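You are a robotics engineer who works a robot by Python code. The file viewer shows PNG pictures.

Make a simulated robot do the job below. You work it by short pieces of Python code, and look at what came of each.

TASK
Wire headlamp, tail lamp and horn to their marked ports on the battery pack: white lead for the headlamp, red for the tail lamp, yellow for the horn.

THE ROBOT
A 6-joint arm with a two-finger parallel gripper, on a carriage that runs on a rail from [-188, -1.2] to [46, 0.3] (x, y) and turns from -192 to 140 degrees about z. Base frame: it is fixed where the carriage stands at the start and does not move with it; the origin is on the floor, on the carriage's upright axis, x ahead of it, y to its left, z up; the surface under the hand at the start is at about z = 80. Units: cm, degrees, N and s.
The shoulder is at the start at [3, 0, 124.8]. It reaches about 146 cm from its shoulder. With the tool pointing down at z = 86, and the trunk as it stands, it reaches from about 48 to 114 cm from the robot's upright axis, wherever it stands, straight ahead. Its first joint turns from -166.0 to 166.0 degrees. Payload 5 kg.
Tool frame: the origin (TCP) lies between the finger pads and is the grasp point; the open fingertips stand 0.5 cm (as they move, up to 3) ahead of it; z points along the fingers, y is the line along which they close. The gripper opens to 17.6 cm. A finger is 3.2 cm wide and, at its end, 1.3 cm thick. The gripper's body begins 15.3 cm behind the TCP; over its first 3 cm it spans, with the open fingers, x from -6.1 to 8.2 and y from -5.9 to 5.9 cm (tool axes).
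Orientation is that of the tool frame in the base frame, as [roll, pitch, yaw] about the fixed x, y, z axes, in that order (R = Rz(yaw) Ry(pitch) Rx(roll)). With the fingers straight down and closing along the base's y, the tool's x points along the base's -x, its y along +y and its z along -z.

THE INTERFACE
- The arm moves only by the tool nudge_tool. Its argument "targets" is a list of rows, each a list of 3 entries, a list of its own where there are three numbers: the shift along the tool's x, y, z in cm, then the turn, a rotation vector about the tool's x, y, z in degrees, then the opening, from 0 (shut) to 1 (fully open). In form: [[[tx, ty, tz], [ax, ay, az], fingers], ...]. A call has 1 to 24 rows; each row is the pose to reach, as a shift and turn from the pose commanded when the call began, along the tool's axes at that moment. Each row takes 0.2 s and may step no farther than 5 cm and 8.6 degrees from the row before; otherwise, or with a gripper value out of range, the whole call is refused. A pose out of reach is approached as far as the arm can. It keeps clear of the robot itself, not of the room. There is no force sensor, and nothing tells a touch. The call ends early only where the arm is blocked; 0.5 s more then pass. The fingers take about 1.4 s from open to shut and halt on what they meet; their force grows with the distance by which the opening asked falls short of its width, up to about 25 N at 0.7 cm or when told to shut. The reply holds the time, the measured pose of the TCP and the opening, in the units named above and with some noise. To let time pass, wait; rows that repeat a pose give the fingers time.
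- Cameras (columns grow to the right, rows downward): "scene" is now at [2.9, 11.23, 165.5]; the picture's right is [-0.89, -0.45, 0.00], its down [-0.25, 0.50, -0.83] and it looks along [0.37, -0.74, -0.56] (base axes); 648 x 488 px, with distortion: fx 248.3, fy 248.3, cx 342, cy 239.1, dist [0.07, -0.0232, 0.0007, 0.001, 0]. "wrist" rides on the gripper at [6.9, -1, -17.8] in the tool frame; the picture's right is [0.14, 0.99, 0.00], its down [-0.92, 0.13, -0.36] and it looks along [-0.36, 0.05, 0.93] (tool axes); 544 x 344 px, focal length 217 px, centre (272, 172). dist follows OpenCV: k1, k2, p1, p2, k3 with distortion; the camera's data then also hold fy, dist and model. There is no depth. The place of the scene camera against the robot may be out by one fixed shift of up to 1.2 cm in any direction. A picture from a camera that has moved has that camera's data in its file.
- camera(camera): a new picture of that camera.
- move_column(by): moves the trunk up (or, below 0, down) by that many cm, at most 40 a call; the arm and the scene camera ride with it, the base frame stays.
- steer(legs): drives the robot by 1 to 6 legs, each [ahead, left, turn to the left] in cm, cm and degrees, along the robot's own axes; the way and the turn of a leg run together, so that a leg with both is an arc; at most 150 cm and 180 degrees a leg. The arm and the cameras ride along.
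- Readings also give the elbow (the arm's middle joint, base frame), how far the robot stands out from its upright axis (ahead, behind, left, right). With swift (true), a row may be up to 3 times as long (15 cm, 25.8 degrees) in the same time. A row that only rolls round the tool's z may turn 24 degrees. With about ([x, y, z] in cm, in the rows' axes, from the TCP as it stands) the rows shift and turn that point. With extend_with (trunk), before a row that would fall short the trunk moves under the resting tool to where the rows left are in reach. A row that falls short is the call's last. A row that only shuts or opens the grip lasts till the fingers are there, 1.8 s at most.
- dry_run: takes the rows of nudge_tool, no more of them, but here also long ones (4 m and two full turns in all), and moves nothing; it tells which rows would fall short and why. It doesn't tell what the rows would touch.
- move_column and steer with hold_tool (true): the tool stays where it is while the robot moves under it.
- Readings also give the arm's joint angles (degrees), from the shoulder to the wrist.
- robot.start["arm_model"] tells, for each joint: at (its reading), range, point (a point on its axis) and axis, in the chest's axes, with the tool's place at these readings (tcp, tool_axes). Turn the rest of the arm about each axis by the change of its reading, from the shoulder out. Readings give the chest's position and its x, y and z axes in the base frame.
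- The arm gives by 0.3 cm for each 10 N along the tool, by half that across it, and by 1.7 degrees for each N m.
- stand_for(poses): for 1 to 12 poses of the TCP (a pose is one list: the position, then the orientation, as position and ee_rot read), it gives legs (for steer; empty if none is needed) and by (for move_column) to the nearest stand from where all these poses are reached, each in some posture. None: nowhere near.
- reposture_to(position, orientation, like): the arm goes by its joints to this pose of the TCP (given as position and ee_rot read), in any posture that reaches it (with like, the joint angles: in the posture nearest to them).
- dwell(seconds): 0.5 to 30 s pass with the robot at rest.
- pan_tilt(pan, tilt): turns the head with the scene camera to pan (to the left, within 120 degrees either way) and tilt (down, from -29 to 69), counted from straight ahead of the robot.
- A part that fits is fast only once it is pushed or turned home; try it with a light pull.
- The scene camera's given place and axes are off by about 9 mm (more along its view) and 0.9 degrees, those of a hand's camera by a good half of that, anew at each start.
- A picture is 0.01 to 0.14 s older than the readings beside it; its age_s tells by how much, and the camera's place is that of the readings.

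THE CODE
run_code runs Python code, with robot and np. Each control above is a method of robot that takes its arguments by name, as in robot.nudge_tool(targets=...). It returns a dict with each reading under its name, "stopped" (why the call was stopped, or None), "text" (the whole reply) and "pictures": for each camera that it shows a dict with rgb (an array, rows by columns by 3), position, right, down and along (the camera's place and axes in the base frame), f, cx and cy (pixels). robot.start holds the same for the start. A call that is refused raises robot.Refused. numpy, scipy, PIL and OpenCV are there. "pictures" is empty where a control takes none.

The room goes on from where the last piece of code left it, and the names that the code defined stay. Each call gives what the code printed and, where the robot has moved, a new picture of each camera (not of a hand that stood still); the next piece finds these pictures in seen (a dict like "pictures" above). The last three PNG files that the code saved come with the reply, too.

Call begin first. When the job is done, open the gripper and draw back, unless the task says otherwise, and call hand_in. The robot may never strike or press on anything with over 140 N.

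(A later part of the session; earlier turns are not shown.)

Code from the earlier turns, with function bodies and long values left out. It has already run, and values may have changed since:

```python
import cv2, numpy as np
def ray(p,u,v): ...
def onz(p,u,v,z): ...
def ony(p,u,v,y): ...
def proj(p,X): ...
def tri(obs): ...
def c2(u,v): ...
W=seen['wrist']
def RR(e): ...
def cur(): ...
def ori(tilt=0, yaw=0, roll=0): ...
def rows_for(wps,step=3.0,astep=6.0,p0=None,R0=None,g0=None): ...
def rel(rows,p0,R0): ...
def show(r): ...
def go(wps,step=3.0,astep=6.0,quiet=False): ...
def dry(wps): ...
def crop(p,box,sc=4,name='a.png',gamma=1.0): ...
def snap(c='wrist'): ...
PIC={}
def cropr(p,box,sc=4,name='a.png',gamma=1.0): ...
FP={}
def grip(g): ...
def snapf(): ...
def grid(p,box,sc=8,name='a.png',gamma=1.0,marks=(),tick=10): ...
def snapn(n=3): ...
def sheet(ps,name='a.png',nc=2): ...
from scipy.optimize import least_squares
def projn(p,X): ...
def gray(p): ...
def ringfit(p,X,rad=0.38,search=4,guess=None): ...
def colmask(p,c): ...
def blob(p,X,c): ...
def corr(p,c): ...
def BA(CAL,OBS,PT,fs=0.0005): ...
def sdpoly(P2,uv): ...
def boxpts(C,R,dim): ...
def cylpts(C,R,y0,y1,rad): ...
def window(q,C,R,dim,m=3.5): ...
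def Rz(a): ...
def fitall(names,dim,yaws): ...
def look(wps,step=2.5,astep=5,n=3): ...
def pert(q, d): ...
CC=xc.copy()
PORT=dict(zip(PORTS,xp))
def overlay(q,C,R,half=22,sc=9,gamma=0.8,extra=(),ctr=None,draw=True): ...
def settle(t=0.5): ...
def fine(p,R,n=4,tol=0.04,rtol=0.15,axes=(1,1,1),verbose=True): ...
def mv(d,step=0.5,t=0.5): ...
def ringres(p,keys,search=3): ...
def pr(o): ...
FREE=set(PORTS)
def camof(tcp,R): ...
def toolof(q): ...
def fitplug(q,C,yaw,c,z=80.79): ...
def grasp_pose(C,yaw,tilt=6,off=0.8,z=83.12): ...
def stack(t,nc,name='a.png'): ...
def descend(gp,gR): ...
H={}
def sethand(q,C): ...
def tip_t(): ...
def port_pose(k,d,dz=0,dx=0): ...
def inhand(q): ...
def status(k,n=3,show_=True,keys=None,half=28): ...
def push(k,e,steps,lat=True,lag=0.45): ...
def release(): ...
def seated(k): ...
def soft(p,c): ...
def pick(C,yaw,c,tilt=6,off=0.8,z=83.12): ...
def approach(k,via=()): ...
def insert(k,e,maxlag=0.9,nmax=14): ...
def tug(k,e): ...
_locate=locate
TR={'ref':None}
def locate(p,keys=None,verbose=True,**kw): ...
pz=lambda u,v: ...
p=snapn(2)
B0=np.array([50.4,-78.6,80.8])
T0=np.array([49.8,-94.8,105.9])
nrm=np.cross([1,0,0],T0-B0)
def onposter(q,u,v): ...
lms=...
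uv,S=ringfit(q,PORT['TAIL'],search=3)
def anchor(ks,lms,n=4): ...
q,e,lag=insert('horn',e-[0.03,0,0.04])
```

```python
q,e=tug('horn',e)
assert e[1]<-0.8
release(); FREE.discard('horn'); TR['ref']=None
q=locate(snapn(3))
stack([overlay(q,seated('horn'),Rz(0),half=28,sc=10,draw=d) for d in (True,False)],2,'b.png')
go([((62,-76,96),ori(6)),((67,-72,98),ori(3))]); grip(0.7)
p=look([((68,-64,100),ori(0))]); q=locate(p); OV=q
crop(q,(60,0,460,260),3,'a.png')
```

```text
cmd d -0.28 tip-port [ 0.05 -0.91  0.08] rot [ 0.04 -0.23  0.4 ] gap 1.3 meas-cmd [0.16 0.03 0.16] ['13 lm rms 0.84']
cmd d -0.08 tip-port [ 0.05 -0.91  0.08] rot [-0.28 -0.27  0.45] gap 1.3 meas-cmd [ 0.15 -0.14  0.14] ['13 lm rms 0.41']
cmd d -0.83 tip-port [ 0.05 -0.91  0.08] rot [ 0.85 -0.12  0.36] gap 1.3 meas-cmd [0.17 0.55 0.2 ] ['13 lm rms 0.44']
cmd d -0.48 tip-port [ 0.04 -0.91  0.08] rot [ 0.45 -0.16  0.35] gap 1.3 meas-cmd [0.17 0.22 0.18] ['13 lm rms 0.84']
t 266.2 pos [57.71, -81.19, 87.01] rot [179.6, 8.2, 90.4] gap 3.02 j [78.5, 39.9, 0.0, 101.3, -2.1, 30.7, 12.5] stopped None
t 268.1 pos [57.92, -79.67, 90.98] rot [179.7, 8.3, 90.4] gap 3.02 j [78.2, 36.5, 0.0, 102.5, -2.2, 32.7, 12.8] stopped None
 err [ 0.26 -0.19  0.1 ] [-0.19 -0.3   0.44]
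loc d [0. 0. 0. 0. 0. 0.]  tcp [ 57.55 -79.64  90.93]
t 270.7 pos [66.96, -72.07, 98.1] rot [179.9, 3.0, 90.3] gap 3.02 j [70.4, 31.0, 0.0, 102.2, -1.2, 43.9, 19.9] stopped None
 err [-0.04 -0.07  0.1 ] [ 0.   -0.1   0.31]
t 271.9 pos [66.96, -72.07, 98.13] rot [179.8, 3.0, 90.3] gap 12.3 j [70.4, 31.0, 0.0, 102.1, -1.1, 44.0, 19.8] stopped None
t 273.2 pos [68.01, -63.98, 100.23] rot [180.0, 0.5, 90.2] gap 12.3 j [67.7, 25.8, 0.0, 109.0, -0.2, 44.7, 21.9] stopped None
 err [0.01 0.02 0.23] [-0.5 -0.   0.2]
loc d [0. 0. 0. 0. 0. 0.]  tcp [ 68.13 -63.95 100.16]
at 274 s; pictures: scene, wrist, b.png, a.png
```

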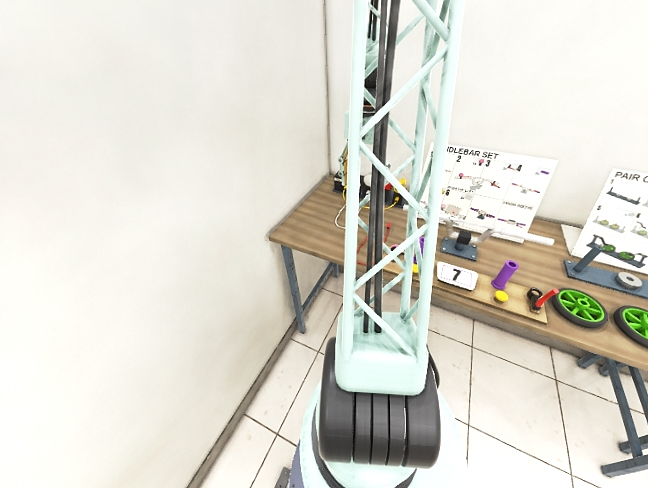

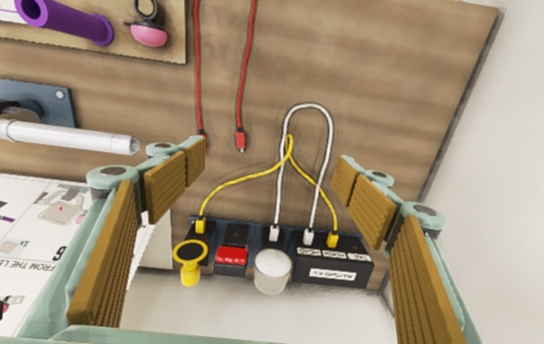

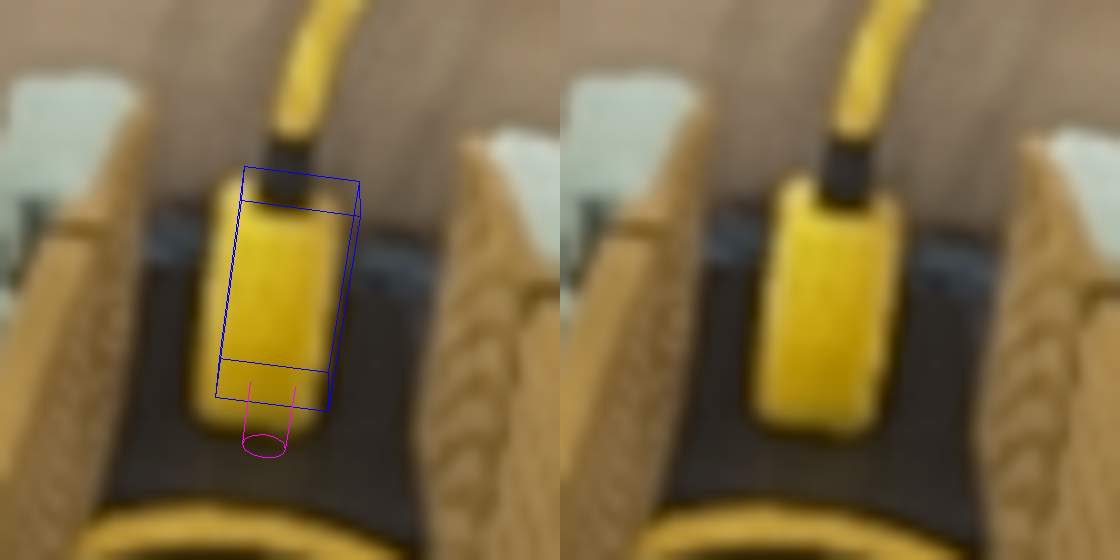

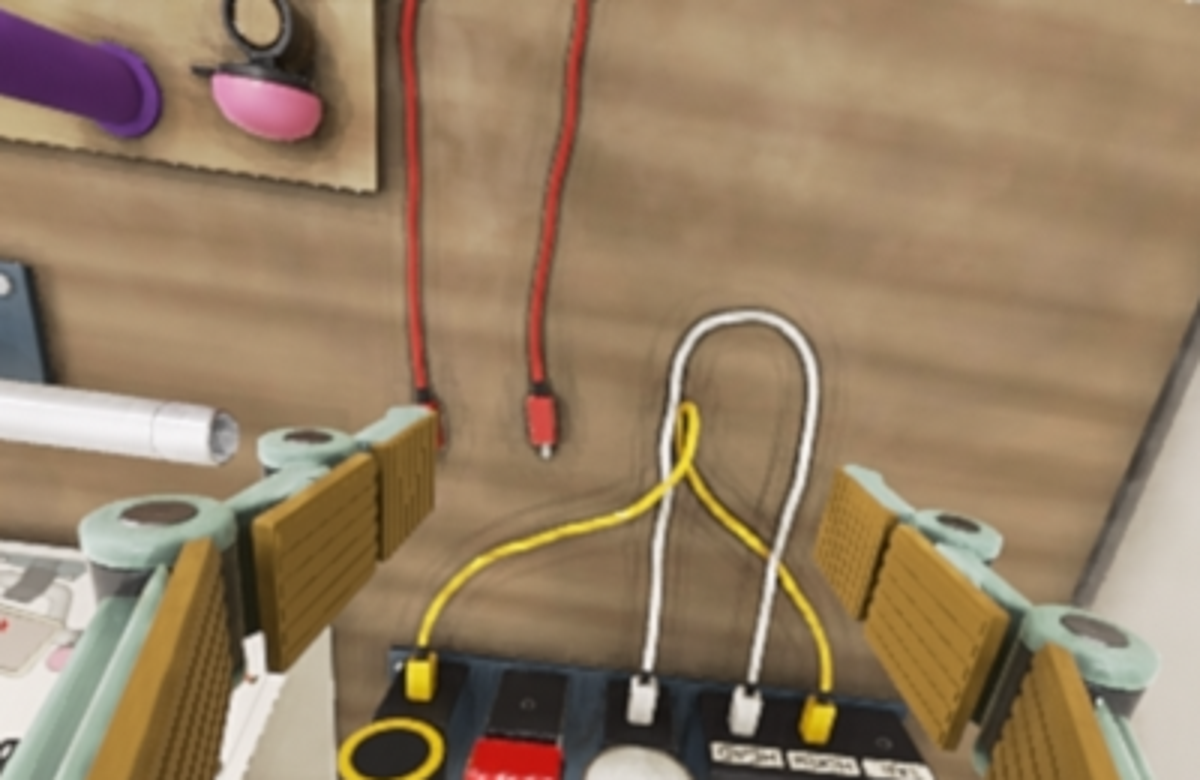

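```python
C,yaw=np.array([63.34,-66.43,80.79]),11.0
gp,gR=grasp_pose(C,yaw,6); grip(0.17)
p=look([((gp[0]+0.5,gp[1],95),gR),(gp+[0,0,1.8],gR)],step=1.5)
q=locate(p); C,yaw=fitplug(q,C,yaw,'r'); print(C,yaw, 'in tool',q['Rt'].inv().apply(C-q['t']))
stack([overlay(q,C,Rz(yaw),half=28,sc=10,draw=d) for d in (True,False)],2)
```

```text
t 275.3 pos [68.0, -64.02, 100.2] rot [179.9, 0.1, 90.2] gap 3.0 j [67.8, 26.0, 0.0, 108.6, 0.1, 45.2, 21.5] stopped None
t 278.3 pos [63.01, -65.51, 85.06] rot [179.9, 6.1, 101.2] gap 3.0 j [71.7, 34.1, 0.0, 119.1, -1.8, 20.8, 8.2] stopped None
 err [-0.13 -0.11  0.14] [-0.08 -0.12  0.21]
loc d [ 0.07  0.06 -0.08  0.05  0.    0.05] tail[ 0.04 -0.03](57) tcp [ 63.19 -65.38  85.1 ]
[ 63.14 -66.39  80.79] 10.459204414436478 in tool [-0.51 -0.26  4.39]
at 279 s; pictures: scene, wrist, a.png
```

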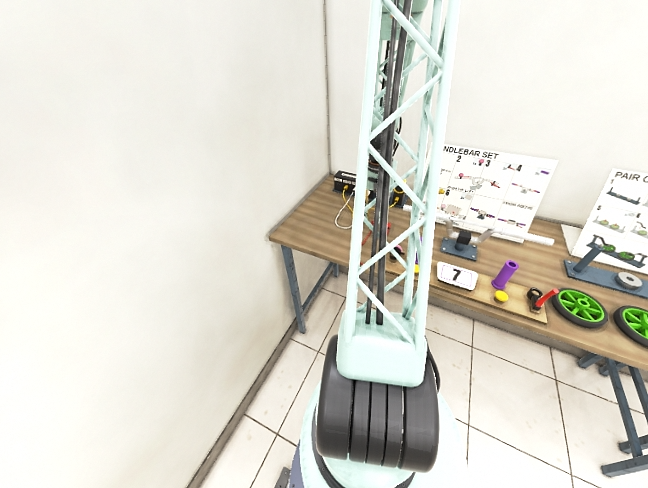

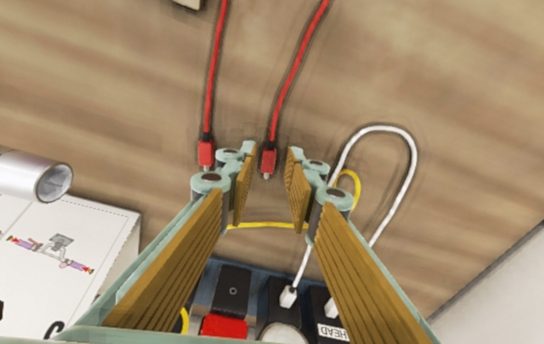

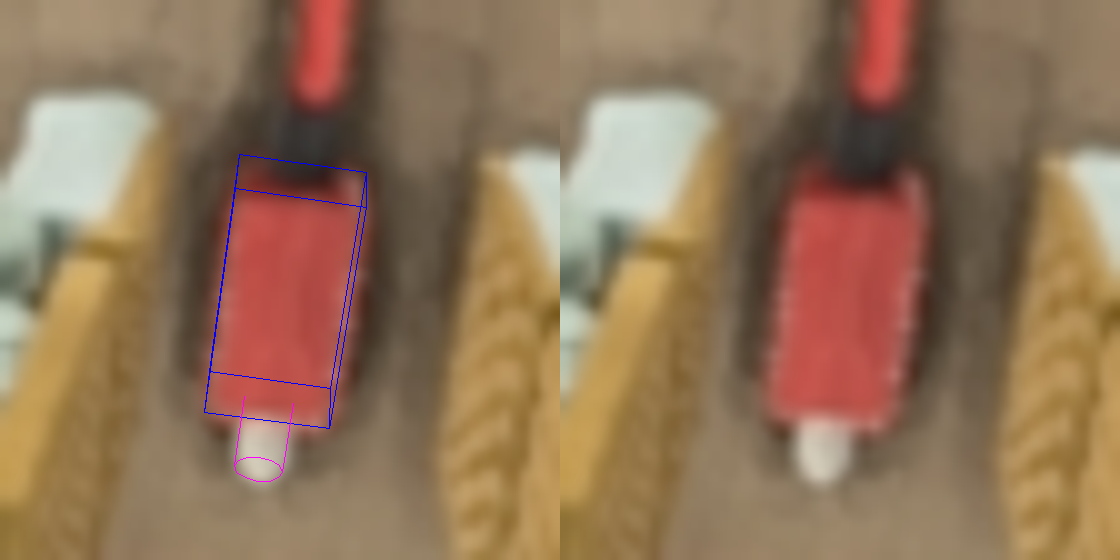

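```python
gp,gR=pick(C+[0.05,-0.03,0],11,'r',tilt=6,off=0.8,z=83.1)
```

```text
at [ 62.94 -65.32  83.17] want [ 62.99 -65.4   83.1 ] cmd [ 62.99 -65.3   82.83]
loc d [ 0.08  0.09 -0.18  0.09  0.01  0.05] tail[ 0.04 -0.04](57) tcp [ 63.11 -65.26  82.98]
refit [ 63.14 -66.39  80.79] 8.135581819438446 prev [ 63.19 -66.42  80.79] 11
t 286.0 pos [63.11, -65.29, 83.08] rot [179.9, 6.0, 101.3] gap 1.32 j [71.7, 35.7, 0.0, 119.7, -2.0, 18.6, 8.5] stopped None
loc d [ 0.09  0.06 -0.1   0.06  0.01  0.06] tail[ 0.04 -0.03](52) tcp [ 63.13 -65.12  83.01]
hand [-0.87 -0.19  2.3 ] [ 0.99  0.   -0.11]
at 287 s; pictures: scene, wrist, a.png, b.png
```

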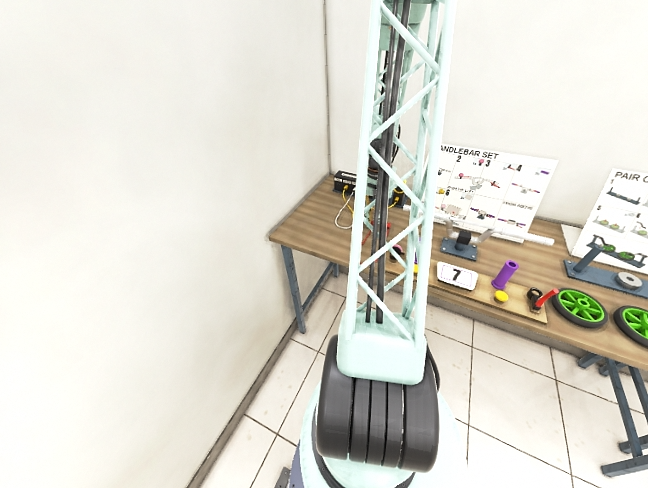

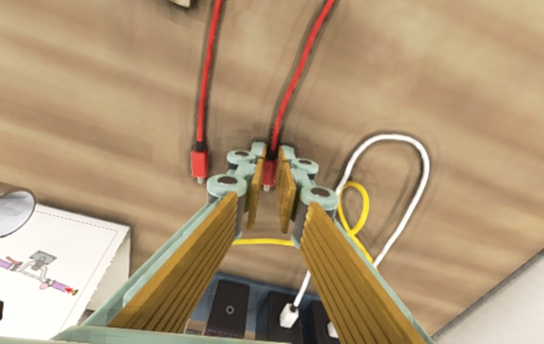

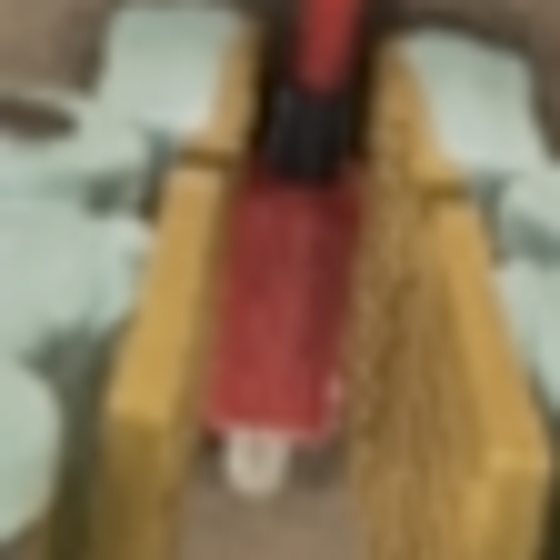

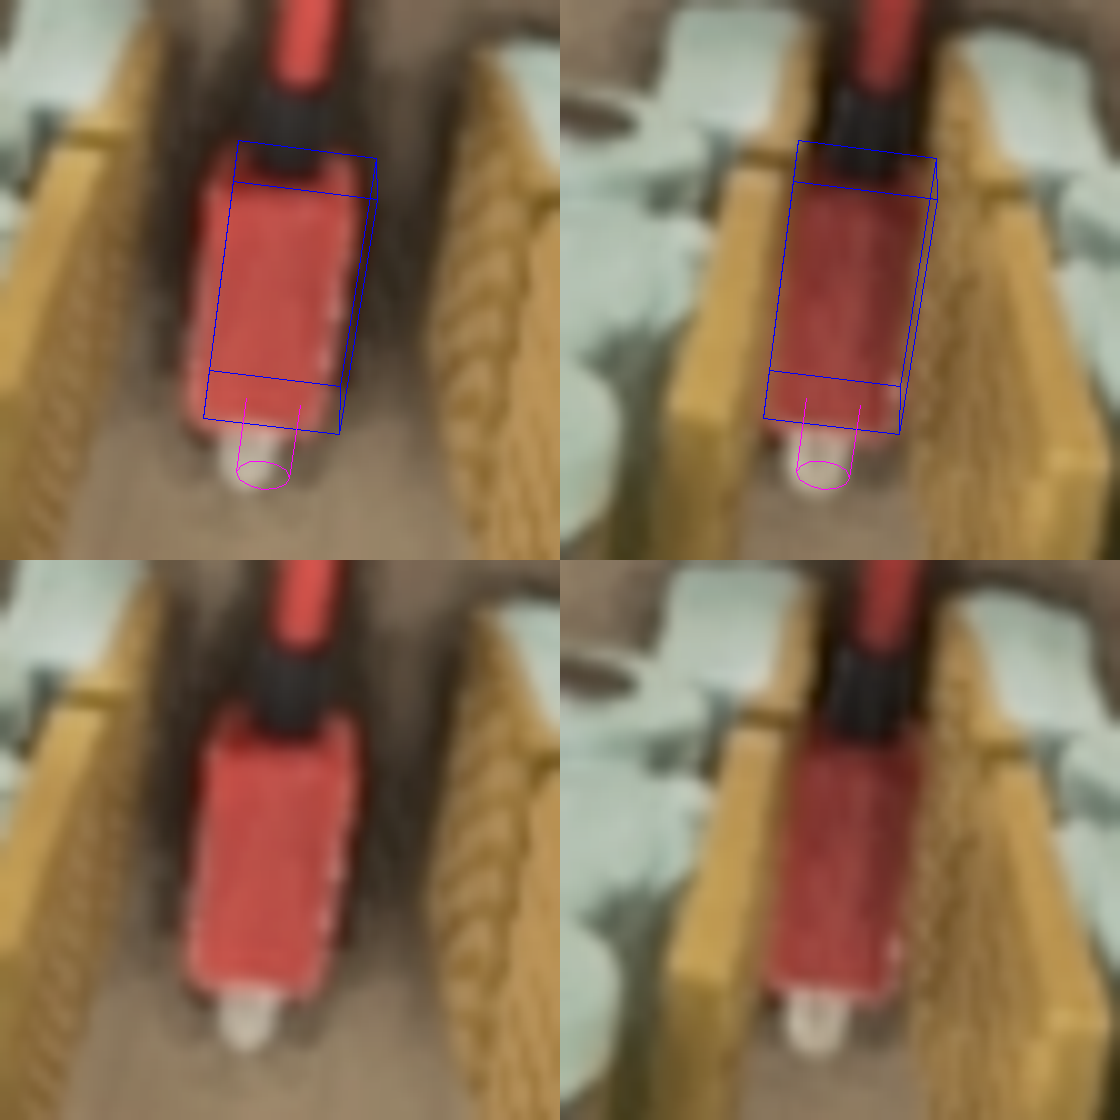

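```python
H['C']=np.array([-0.89,-0.05,2.33])
tp,tR=port_pose('TAIL',2.0); print(tp)
go([(gp+[0.3,0,5],gR),((65,-63,96),tR),((75,-60,98),tR)],step=1.2,astep=4); settle(0.5); a=snapn(1)
go([((86,-60,96),tR)],step=1.2); settle(0.5); b=snapn(1)
go([((87,-70,93),tR)],step=1.2); settle(0.5); c=snapn(1)
sheet([a,b,c])
```

```text
[ 86.74 -78.05  86.78]
t 291.6 pos [75.09, -60.08, 98.09] rot [179.9, 6.1, 90.3] gap 1.32 j [59.7, 24.8, 0.0, 114.5, -5.1, 35.4, 33.7] stopped None
 err [ 0.09 -0.08  0.09] [-0.03 -0.1   0.31]
t 294.6 pos [85.88, -59.89, 96.18] rot [179.6, 6.3, 90.3] gap 1.32 j [52.1, 29.9, 0.0, 107.7, -5.7, 37.5, 41.6] stopped None
 err [-0.12  0.11  0.18] [-0.23 -0.4   0.34]
t 297.4 pos [86.99, -69.91, 93.2] rot [179.7, 6.0, 90.2] gap 1.32 j [55.9, 37.6, 0.0, 96.3, -4.6, 41.1, 36.7] stopped None
 err [-0.01  0.09  0.2 ] [ 0.07 -0.3   0.23]
at 298 s; pictures: scene, wrist, a.png
```

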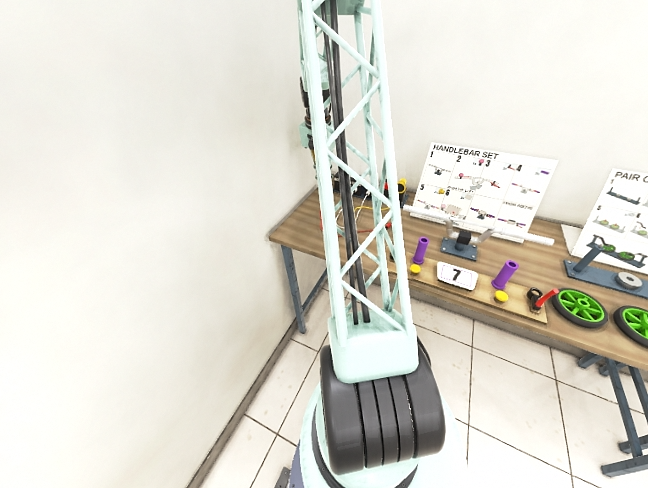

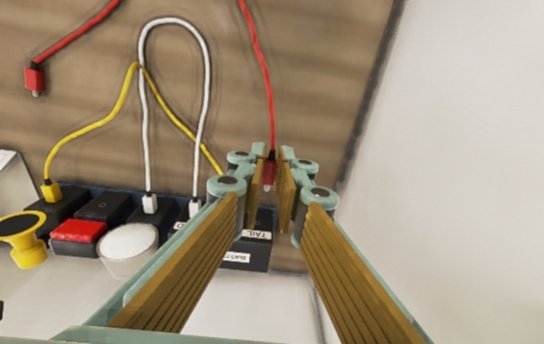

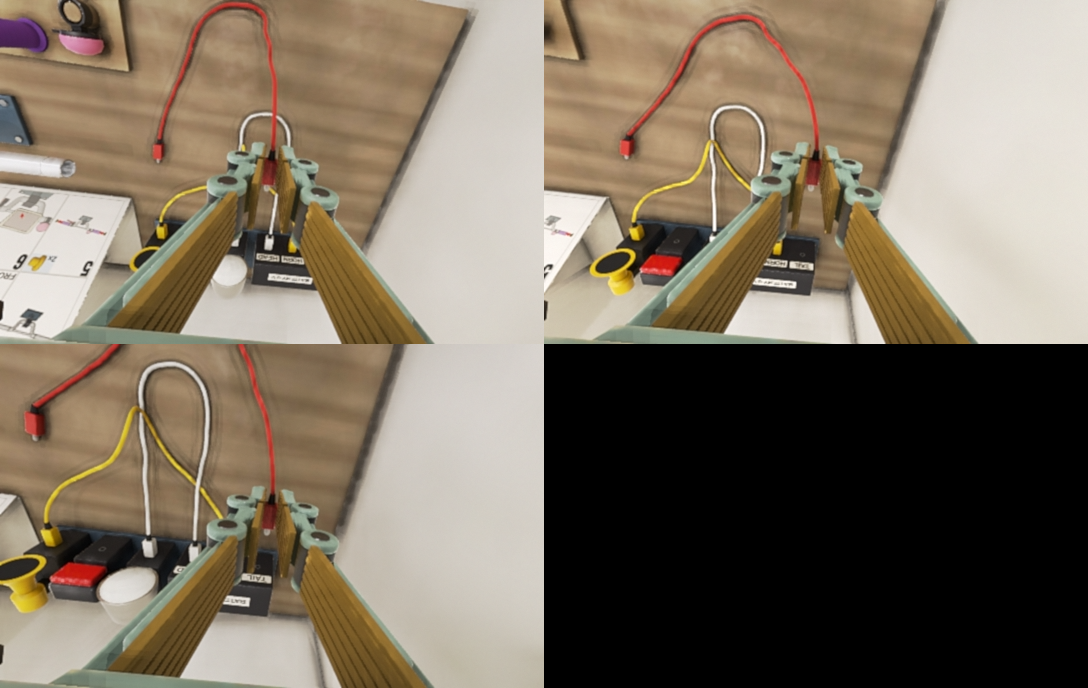

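```python
q,e=approach('TAIL',[((87,-76,89),tR)])
```

```text
t 300.6 pos [86.72, -78.03, 87.04] rot [179.7, 6.0, 90.2] gap 1.32 j [59.0, 45.5, 0.0, 87.8, -4.1, 41.4, 33.2] stopped None
 err [-0.02  0.02  0.26] [ 0.07 -0.3   0.23]
loc d [-0.01 -0.13 -0.01 -0.01 -0.08 -0.01] TAIL[-0.04  0.05](20) tail[ 0.03 -0.02](23) tcp [ 86.68 -78.08  87.  ]
tip-port [-0.03  1.98  0.22] rot [-0.02 -0.27  0.28] gap 1.32 meas-cmd [0.01 0.06 0.3 ]
loc d [-0.06  0.07 -0.05  0.01  0.01 -0.01] TAIL[-0.02 -0.03](18) tcp [ 86.68 -79.08  86.74]
tip-port [-0.03  0.97 -0.04] rot [-0.05 -0.38  0.29] gap 1.32 meas-cmd [0.   0.01 0.27]
loc d [ 0.01 -0.06  0.03 -0.01  0.02  0.05] tail[0.   0.02](16) tcp [ 86.85 -79.66  86.74]
tip-port [ 0.14  0.39 -0.04] rot [-0.   -0.25  0.35] gap 1.32 meas-cmd [0.09 0.02 0.24]
at 306 s; pictures: scene, wrist, a.png
```

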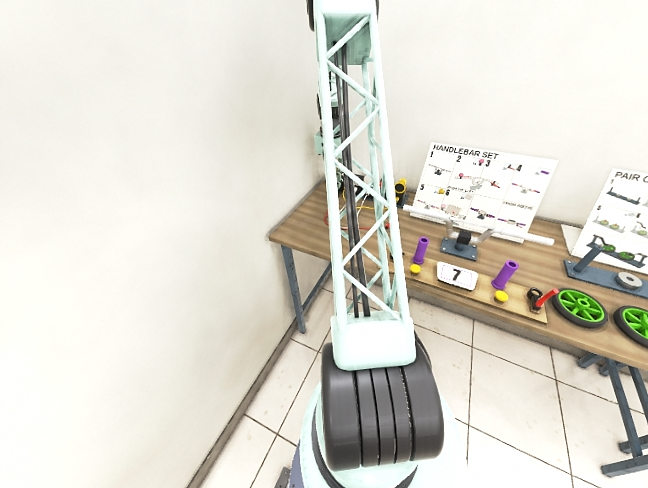

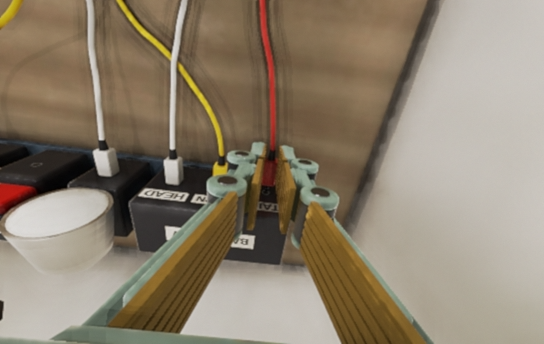

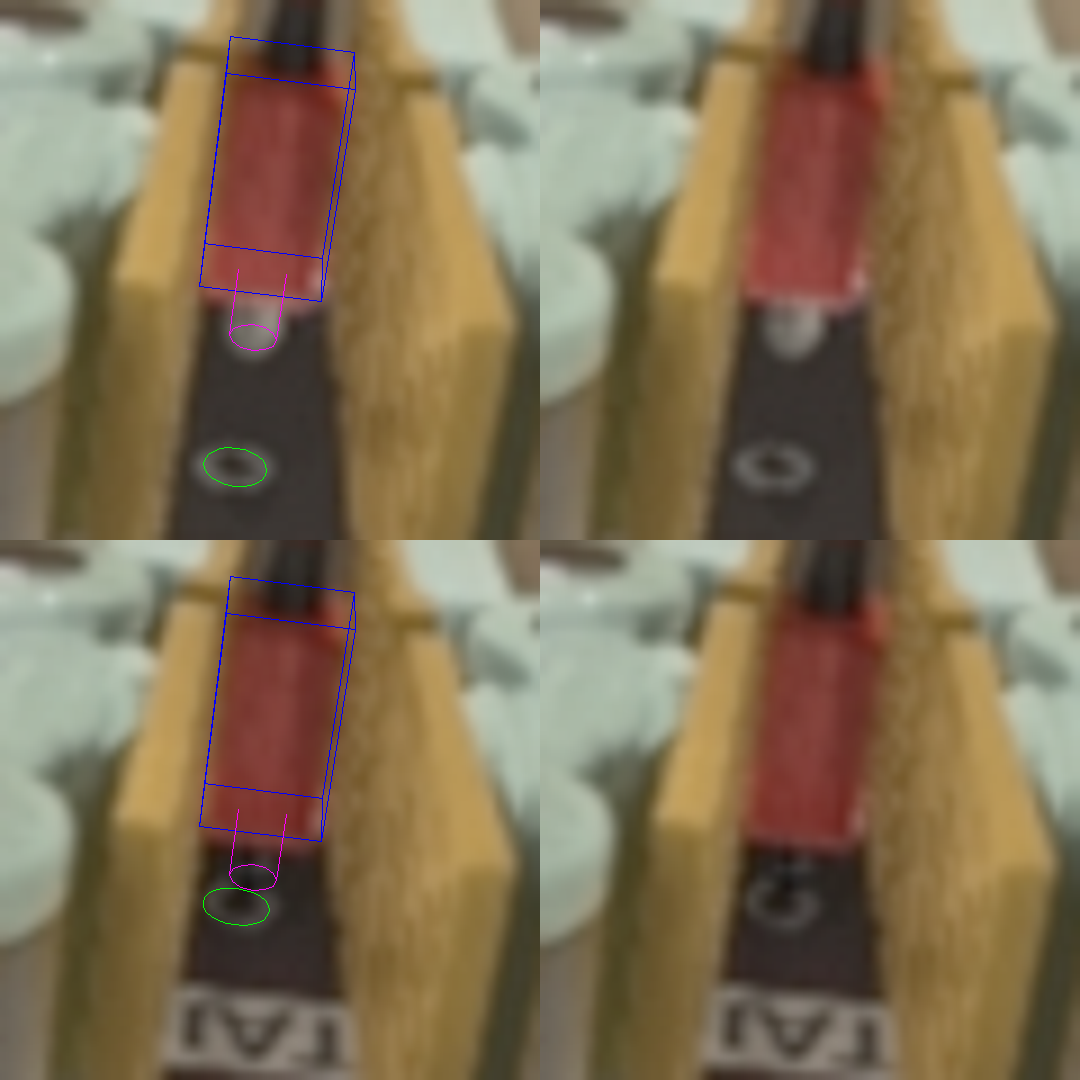

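```python
H['C']=H['C']+H['R'].apply([0,-0.08,0])
lms=[(103,149,'z',84.6),(172,157,'z',84.6),(109,174,'y',-83.3),(152,196,'y',-83.35),(178,197,'y',-83.35),(130,203,'z',88),(36,190,'y',-83.6),(173,60,'z',82.5),(283,262,'z',87.9),(136,249,'z',87.9),(37,163,'y',-83.35)]
q,e=anchor(['TAIL','tail'],lms); print(e)
q,e,lag=insert('TAIL',e-[0.03,0,0.04])
```

```text
anchor [-0.34  0.03 -0.34  0.05  0.22  0.62] [('TAIL', array([-0.29, -0.65]), 0), ('tail', array([0.08, 0.48]), 15)]
[-0.18  0.4  -0.4 ]
cmd d 0.20 lag -0.02 tip-port [-0.08  0.18 -0.11] rot [ 0.04 -0.15  0.84] gap 1.32 meas-cmd [-0.    0.07  0.23] ['8 lm rms 0.13']
cmd d 0.00 lag 0.12 tip-port [-0.06  0.12 -0.09] rot [ 0.14 -0.06  0.79] gap 1.32 meas-cmd [0.03 0.18 0.28] ['10 lm rms 0.33']
cmd d -0.20 lag 0.31 tip-port [ 0.    0.11 -0.08] rot [0.46 0.03 0.8 ] gap 1.26 meas-cmd [0.03 0.4  0.17] ['10 lm rms 0.48']
cmd d -0.40 lag 0.51 tip-port [0.09 0.11 0.04] rot [ 1.04 -0.02  0.76] gap 1.26 meas-cmd [0.05 0.56 0.13] ['9 lm rms 1.78']
lagging
at 311 s; pictures: scene, wrist, a.png
```

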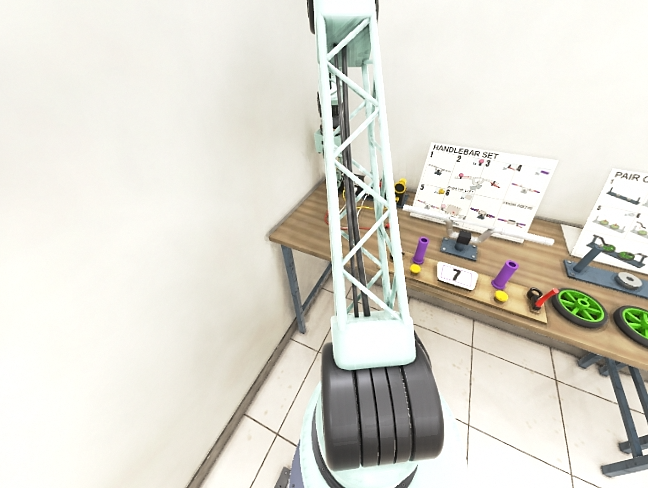

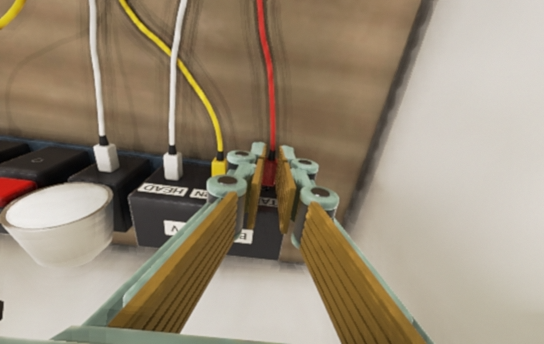

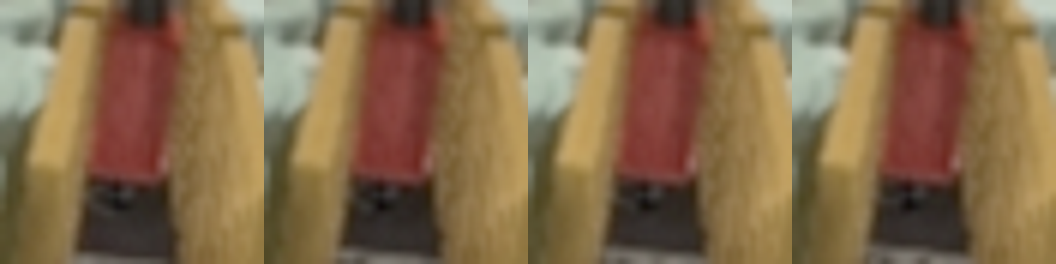

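```python
TR['ref']=None
mv((0,0.8,0),step=0.3); mv((-0.25,1.0,-0.35),step=0.3,t=1.0)
q,e=status('TAIL',half=30)
```

```text
loc d [ 0.14 -0.06 -0.09  0.01 -0.08  0.08] tail[0.03 0.01](15) tcp [ 86.88 -78.6   86.93]
tip-port [0.18 1.37 0.16] rot [-0.01 -0.37  0.39] gap 1.26 meas-cmd [0.08 0.1  0.22]
at 314 s; pictures: scene, wrist, a.png
```

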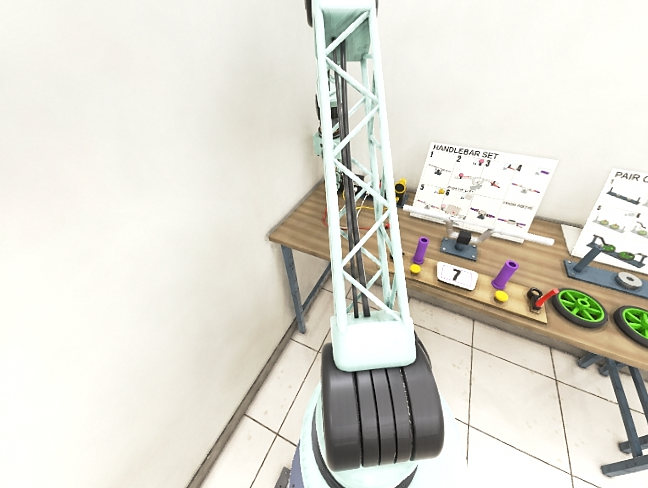

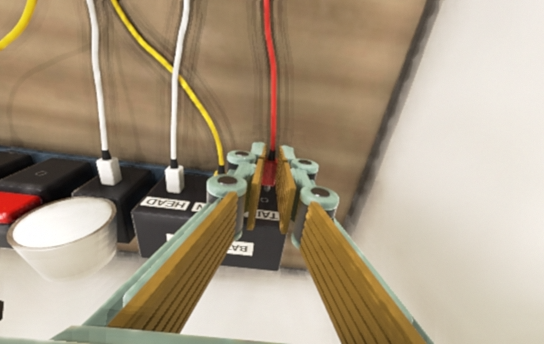

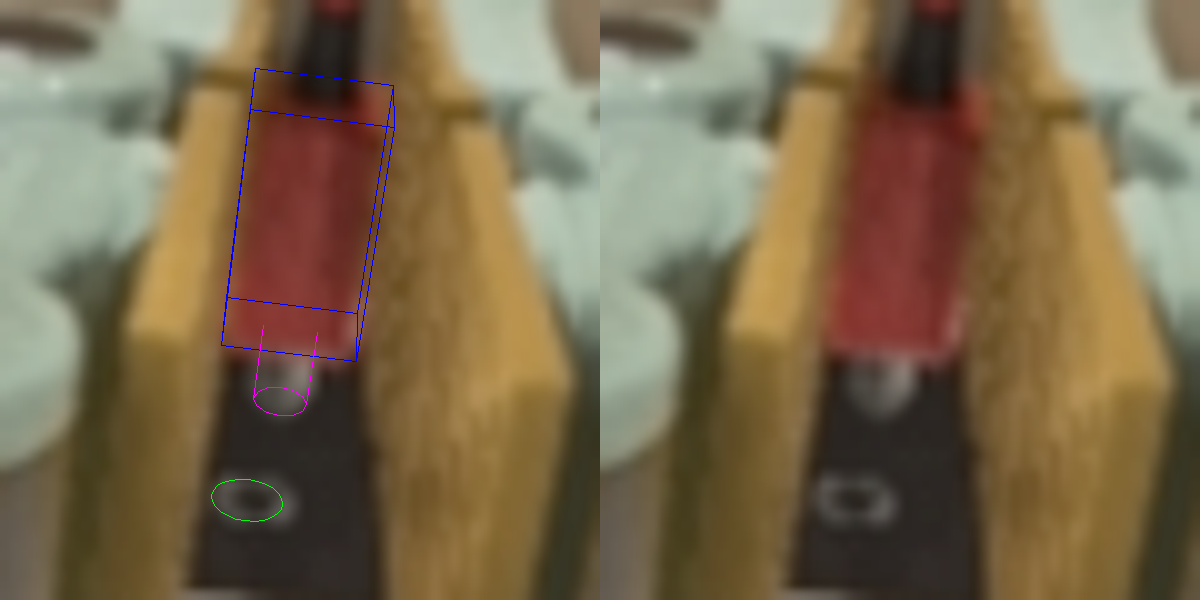

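```python
lms=[(106,159,'z',84.6),(174,167,'z',84.6),(112,183,'y',-83.3),(154,201,'y',-83.35),(180,205,'y',-83.35),(133,211,'z',88),(35,199,'y',-83.6),(176,70,'z',82.5),(279,268,'z',87.9),(139,254,'z',87.9),(42,173,'y',-83.35)]
q,e=anchor(['TAIL','tail'],lms); print(e)
assert min(o[2] for o in q['ob'])>9
for d_ in (0.9,0.5):
    mv((-0.8*(e[0]-0.03),-(e[1]-d_),-0.8*(e[2]-0.04)),step=0.2,t=1.0)
    q=locate(snapn(3)); e=q['t']+q['Rt'].apply(tip_t())-PORT['TAIL']; print(e,q['ob'])
Cw,Rw=inhand(q)
stack([overlay(q,Cw,Rw,half=28,sc=10,extra=[PORT['TAIL']] if d else [],draw=d,ctr=(269,182),gamma=0.6) for d in (True,False)],2)
```

```text
anchor [ 0.04 -0.1  -0.13  0.02 -0.11  0.1 ] [('TAIL', array([-0.08, -0.02]), 10), ('tail', array([0.1 , 0.04]), 15)]
[0.09 1.34 0.11]
[0.02 0.96 0.07] [('11 lm rms 0.18',)]
[0.08 0.47 0.01] [('11 lm rms 0.28',)]
at 318 s; pictures: scene, wrist, a.png
```

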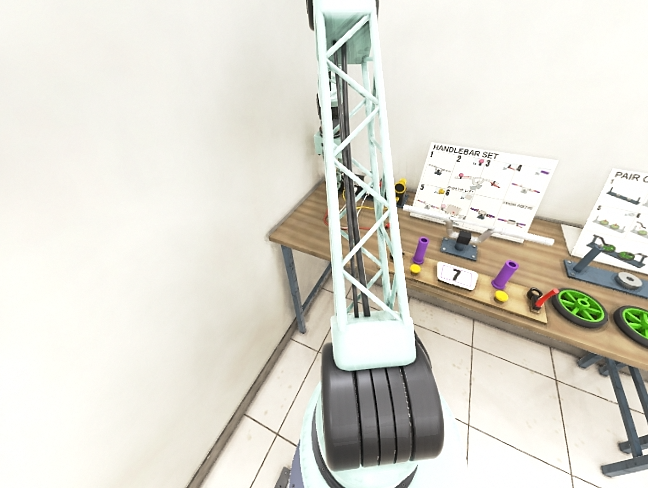

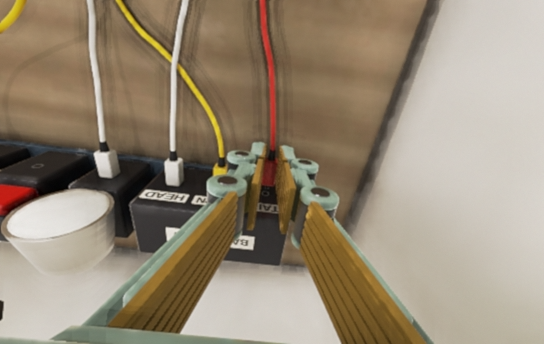

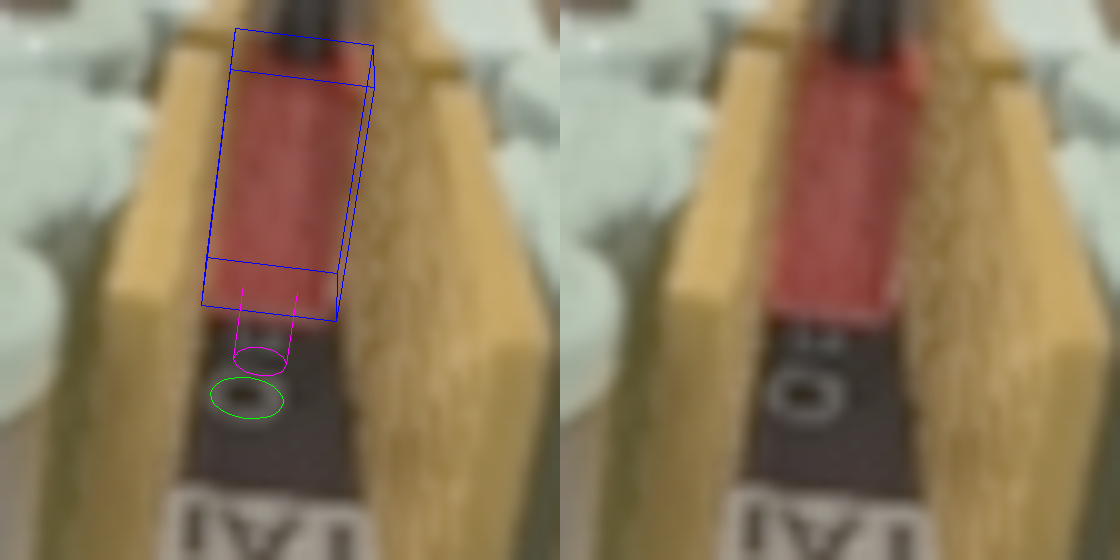

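```python
q,e,lag=insert('TAIL',e-[0.0,0,0.03])
```

```text
cmd d 0.27 lag -0.03 tip-port [ 0.06  0.23 -0.02] rot [-0.04 -0.22  0.41] gap 1.26 meas-cmd [ 0.07 -0.02  0.23] ['11 lm rms 0.32']
cmd d 0.07 lag -0.02 tip-port [ 0.    0.05 -0.07] rot [ 0.12 -0.13  0.35] gap 1.26 meas-cmd [0.07 0.01 0.15] ['11 lm rms 0.38']
cmd d -0.13 lag 0.04 tip-port [-0.   -0.09 -0.06] rot [ 0.12 -0.22  0.37] gap 1.26 meas-cmd [ 0.09 -0.01  0.19] ['11 lm rms 0.48']
cmd d -0.33 lag 0.17 tip-port [ 0.01 -0.16 -0.02] rot [ 0.34 -0.22  0.48] gap 1.26 meas-cmd [0.17 0.22 0.09] ['11 lm rms 0.74']
cmd d -0.53 lag 0.27 tip-port [ 0.02 -0.26 -0.02] rot [ 0.45 -0.11  0.53] gap 1.26 meas-cmd [0.06 0.35 0.06] ['11 lm rms 0.82']
cmd d -0.73 lag 0.36 tip-port [ 0.02 -0.37 -0.01] rot [ 0.62 -0.19  0.59] gap 1.26 meas-cmd [0.27 0.42 0.08] ['11 lm rms 1.01']
cmd d -0.93 lag 0.28 tip-port [ 0.02 -0.65 -0.04] rot [ 0.46 -0.07  0.51] gap 1.26 meas-cmd [0.12 0.19 0.2 ] ['10 lm rms 0.74']
cmd d -1.13 lag 0.28 tip-port [ 0.02 -0.85  0.02] rot [ 0.58 -0.27  0.46] gap 1.26 meas-cmd [0.15 0.45 0.19] ['9 lm rms 0.19']
cmd d -1.33 lag 0.44 tip-port [ 0.01 -0.89 -0.01] rot [ 0.69 -0.21  0.42] gap 1.26 meas-cmd [0.16 0.63 0.2 ] ['9 lm rms 0.30']
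cmd d -1.53 lag 0.64 tip-port [ 0.01 -0.89 -0.03] rot [ 0.97 -0.19  0.43] gap 1.26 meas-cmd [0.16 0.82 0.21] ['9 lm rms 0.33']
bottomed
at 329 s; pictures: scene, wrist, a.png
```

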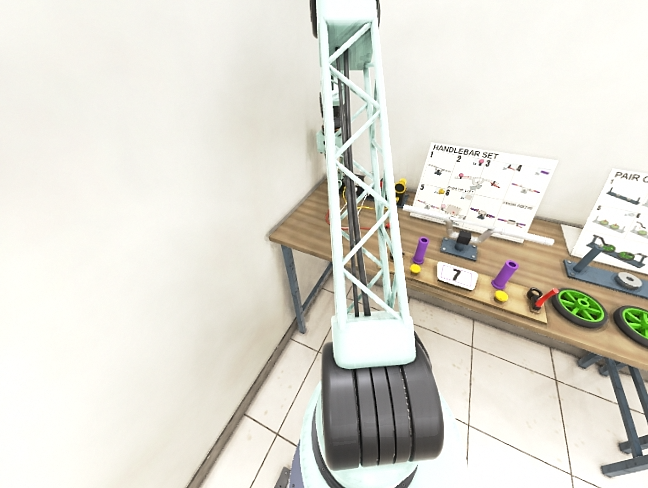

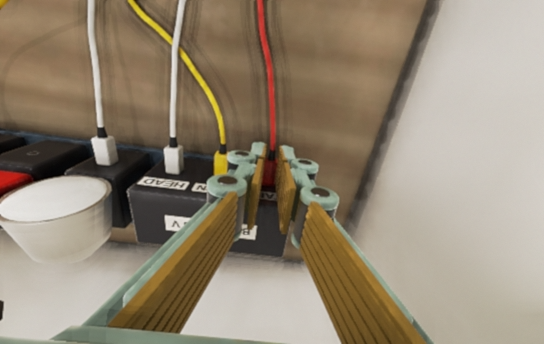

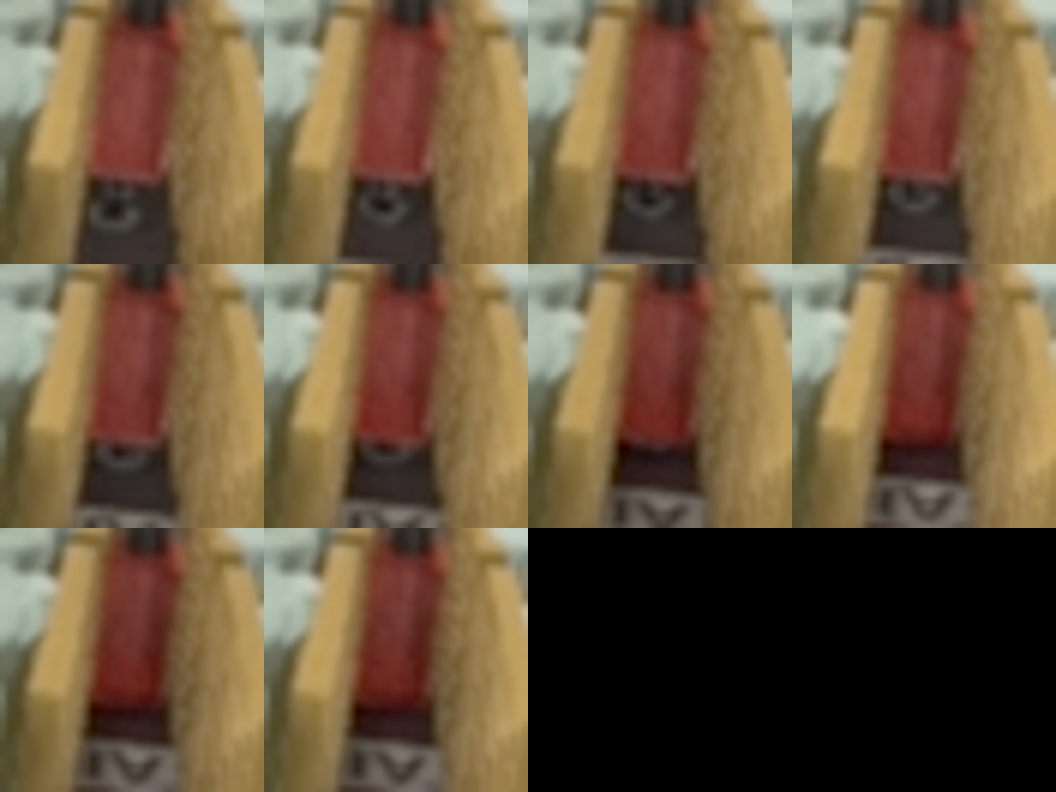

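```python
q,e=tug('TAIL',e)
assert e[1]<-0.8
release(); FREE.discard('TAIL'); TR['ref']=None
q=locate(snapn(3))
stack([overlay(q,seated('TAIL'),Rz(0),half=28,sc=10,draw=d) for d in (True,False)],2,'b.png')
go([((84,-76,97),ori(6)),((72,-72,99),ori(3))]); grip(0.5)
p=look([((65,-70,98),ori(0))]); q=locate(p); OV=q
crop(q,(60,0,460,260),3,'a.png')
```

```text
cmd d -0.07 tip-port [ 0.03 -0.84 -0.  ] rot [ 0.03 -0.29  0.6 ] gap 1.26 meas-cmd [0.14 0.04 0.17] ['10 lm rms 0.99']
cmd d 0.13 tip-port [ 0.   -0.84 -0.03] rot [-0.29 -0.26  0.48] gap 1.26 meas-cmd [ 0.15 -0.13  0.15] ['11 lm rms 1.07']
cmd d -0.62 tip-port [ 0.01 -0.88 -0.02] rot [ 0.61 -0.24  0.48] gap 1.26 meas-cmd [0.15 0.56 0.2 ] ['9 lm rms 0.27']
cmd d -0.27 tip-port [ 0.01 -0.87  0.01] rot [ 0.21 -0.41  0.54] gap 1.26 meas-cmd [0.14 0.23 0.17] ['9 lm rms 0.33']
t 336.5 pos [86.59, -80.68, 86.79] rot [179.9, 6.3, 90.2] gap 3.0 j [59.8, 47.2, 0.0, 84.2, -4.5, 43.1, 32.8] stopped None
t 338.5 pos [86.89, -79.12, 90.86] rot [179.9, 6.4, 90.2] gap 3.0 j [59.2, 44.2, 0.0, 85.2, -4.4, 45.1, 33.3] stopped None
 err [0.25 0.14 0.17] [-0.33 -0.1   0.21]
loc d [0. 0. 0. 0. 0. 0.]  tcp [ 86.64 -79.14  91.05]
t 341.3 pos [72.15, -71.86, 99.07] rot [179.5, 3.3, 90.4] gap 3.0 j [66.9, 31.5, 0.0, 99.6, -1.1, 45.6, 23.1] stopped None
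 err [0.15 0.14 0.07] [-0.3  -0.5   0.43]
t 342.2 pos [72.14, -72.08, 99.09] rot [179.8, 3.0, 90.4] gap 8.77 j [66.8, 31.7, 0.0, 99.2, -1.4, 46.2, 23.4] stopped None
t 343.3 pos [64.99, -69.79, 98.08] rot [179.7, 0.1, 90.4] gap 8.77 j [71.9, 30.2, 0.0, 103.7, 0.5, 45.8, 16.9] stopped None
 err [-0.01  0.21  0.08] [-0.1 -0.3  0.4]
loc d [0. 0. 0. 0. 0. 0.]  tcp [ 65.09 -69.96  98.02]
at 344 s; pictures: scene, wrist, b.png, a.png
```

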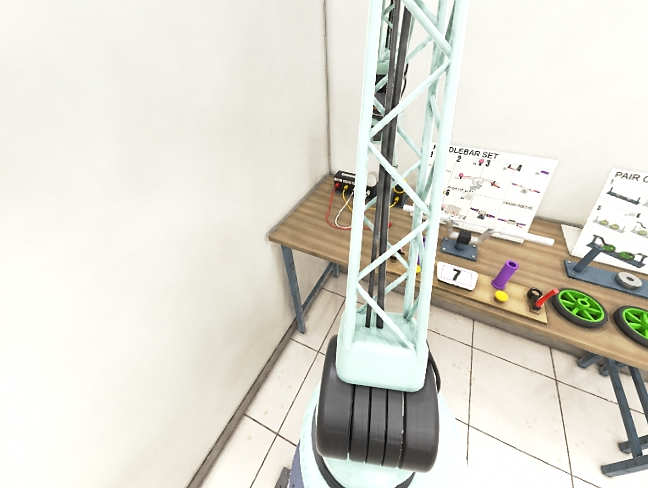

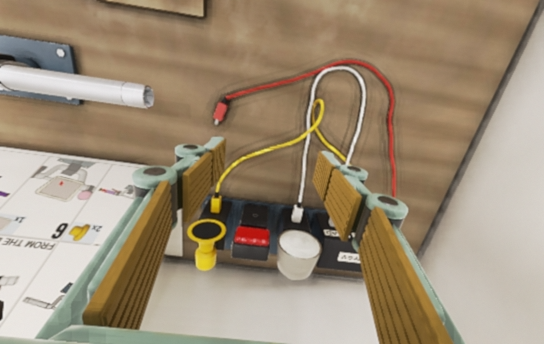

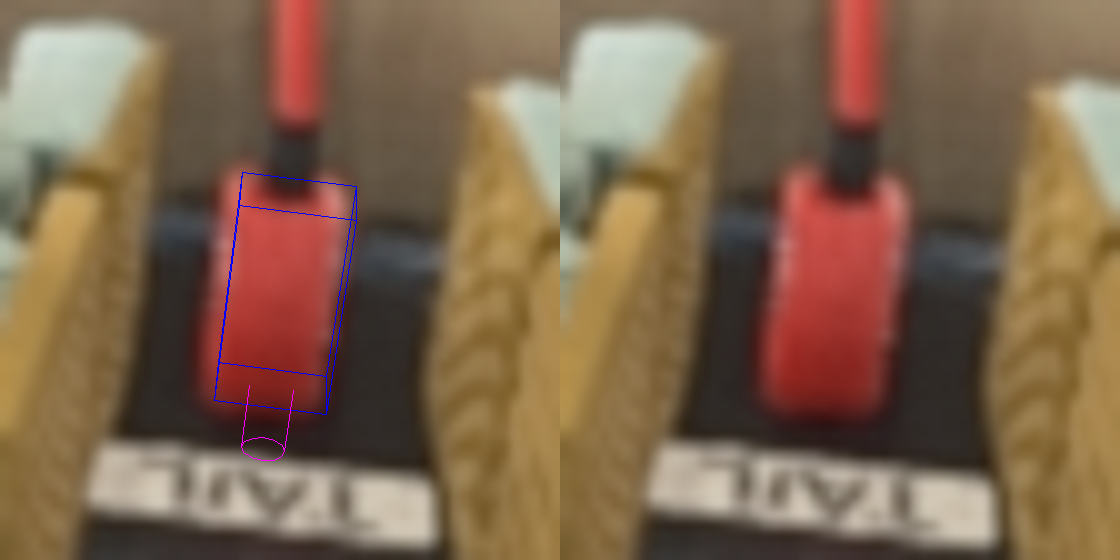

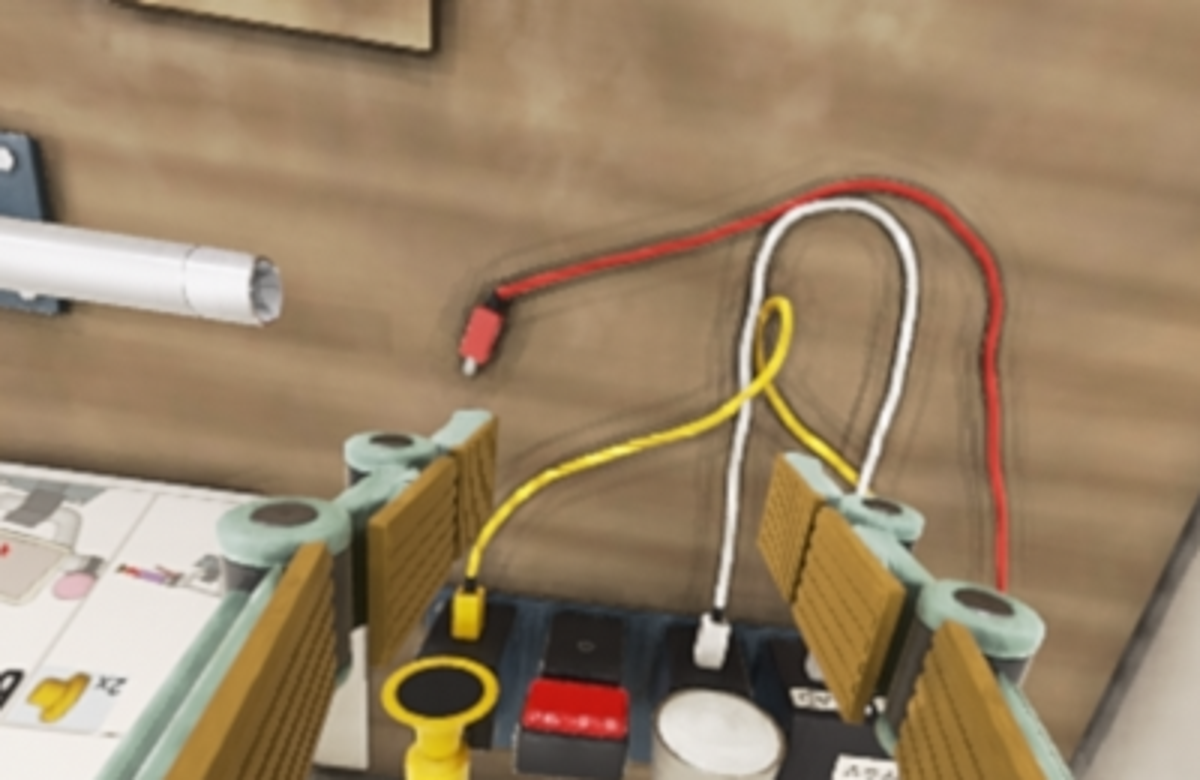

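```python
C,yaw=fitplug(OV,onz(OV,220,112,80.79),-15,'r'); print(C,yaw)
HB,er=tri([(corr(W,CC),262,173),(corr(PIC['a'],CC),152,113),(corr(FP[0.0],CC),59,68),(OV,148,96.5),(corr(c,CC),0,0)][:4]); print(HB,er)
def handpts(gap):
    P=[]
    zs=np.arange(-15.3,2.7,0.4); outer=np.interp(zs,[-15.3,-11,-6.9,-2,0,2.6],[6.0,4.3+gap/2,3.3+gap/2,3.4+gap/2,1.8+gap/2,1.4+gap/2])
    for z,o in zip(zs,outer):
        for x in np.linspace(-2,2,5):
            for y in np.linspace(-o,o,9): P.append((x,y,z))
    for z in np.arange(-22,-15.2,0.6):
        for x in np.linspace(-6.1,9.5,12):
            for y in np.linspace(-6,6,9): P.append((x,y,z))
    return np.array(P)
def clr(p,R,gap=3.0):
    P=p+R.apply(handpts(gap)); rad=np.maximum(np.hypot(P[:,1]-HB[1],P[:,2]-HB[2])-1.25,0); ax=np.maximum(P[:,0]-HB[0],0)
    return np.hypot(rad,ax).min()
for tilt,off in [(6,0.8),(0,0.5),(-6,0),(-10,-0.3),(-14,-0.3),(-18,-0.3)]:
    gp,gR=grasp_pose(C,yaw,tilt,off,83.15); print(tilt,off,gp,round(clr(gp,gR),2))
stack([overlay(OV,C,Rz(yaw),half=28,sc=10,draw=d) for d in (True,False)],2)
```

```text
[ 56.87 -67.88  80.79] -15.934660694705043
[ 52.28 -65.89  92.76] [array([ 0.3, -0. ]), array([-0.1,  0.4]), array([-0.4, -0.4]), array([0.7, 0.4])]
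6 0.8 [ 57.16 -66.88  83.15] 0.0
0 0.5 [ 57.01 -67.4   83.15] 0.0
-6 0 [ 56.81 -68.12  83.15] 0.0
-10 -0.3 [ 56.68 -68.57  83.15] 0.0
-14 -0.3 [ 56.63 -68.74  83.15] 0.42
-18 -0.3 [ 56.58 -68.91  83.15] 1.19
at 344 s; pictures: a.png
```

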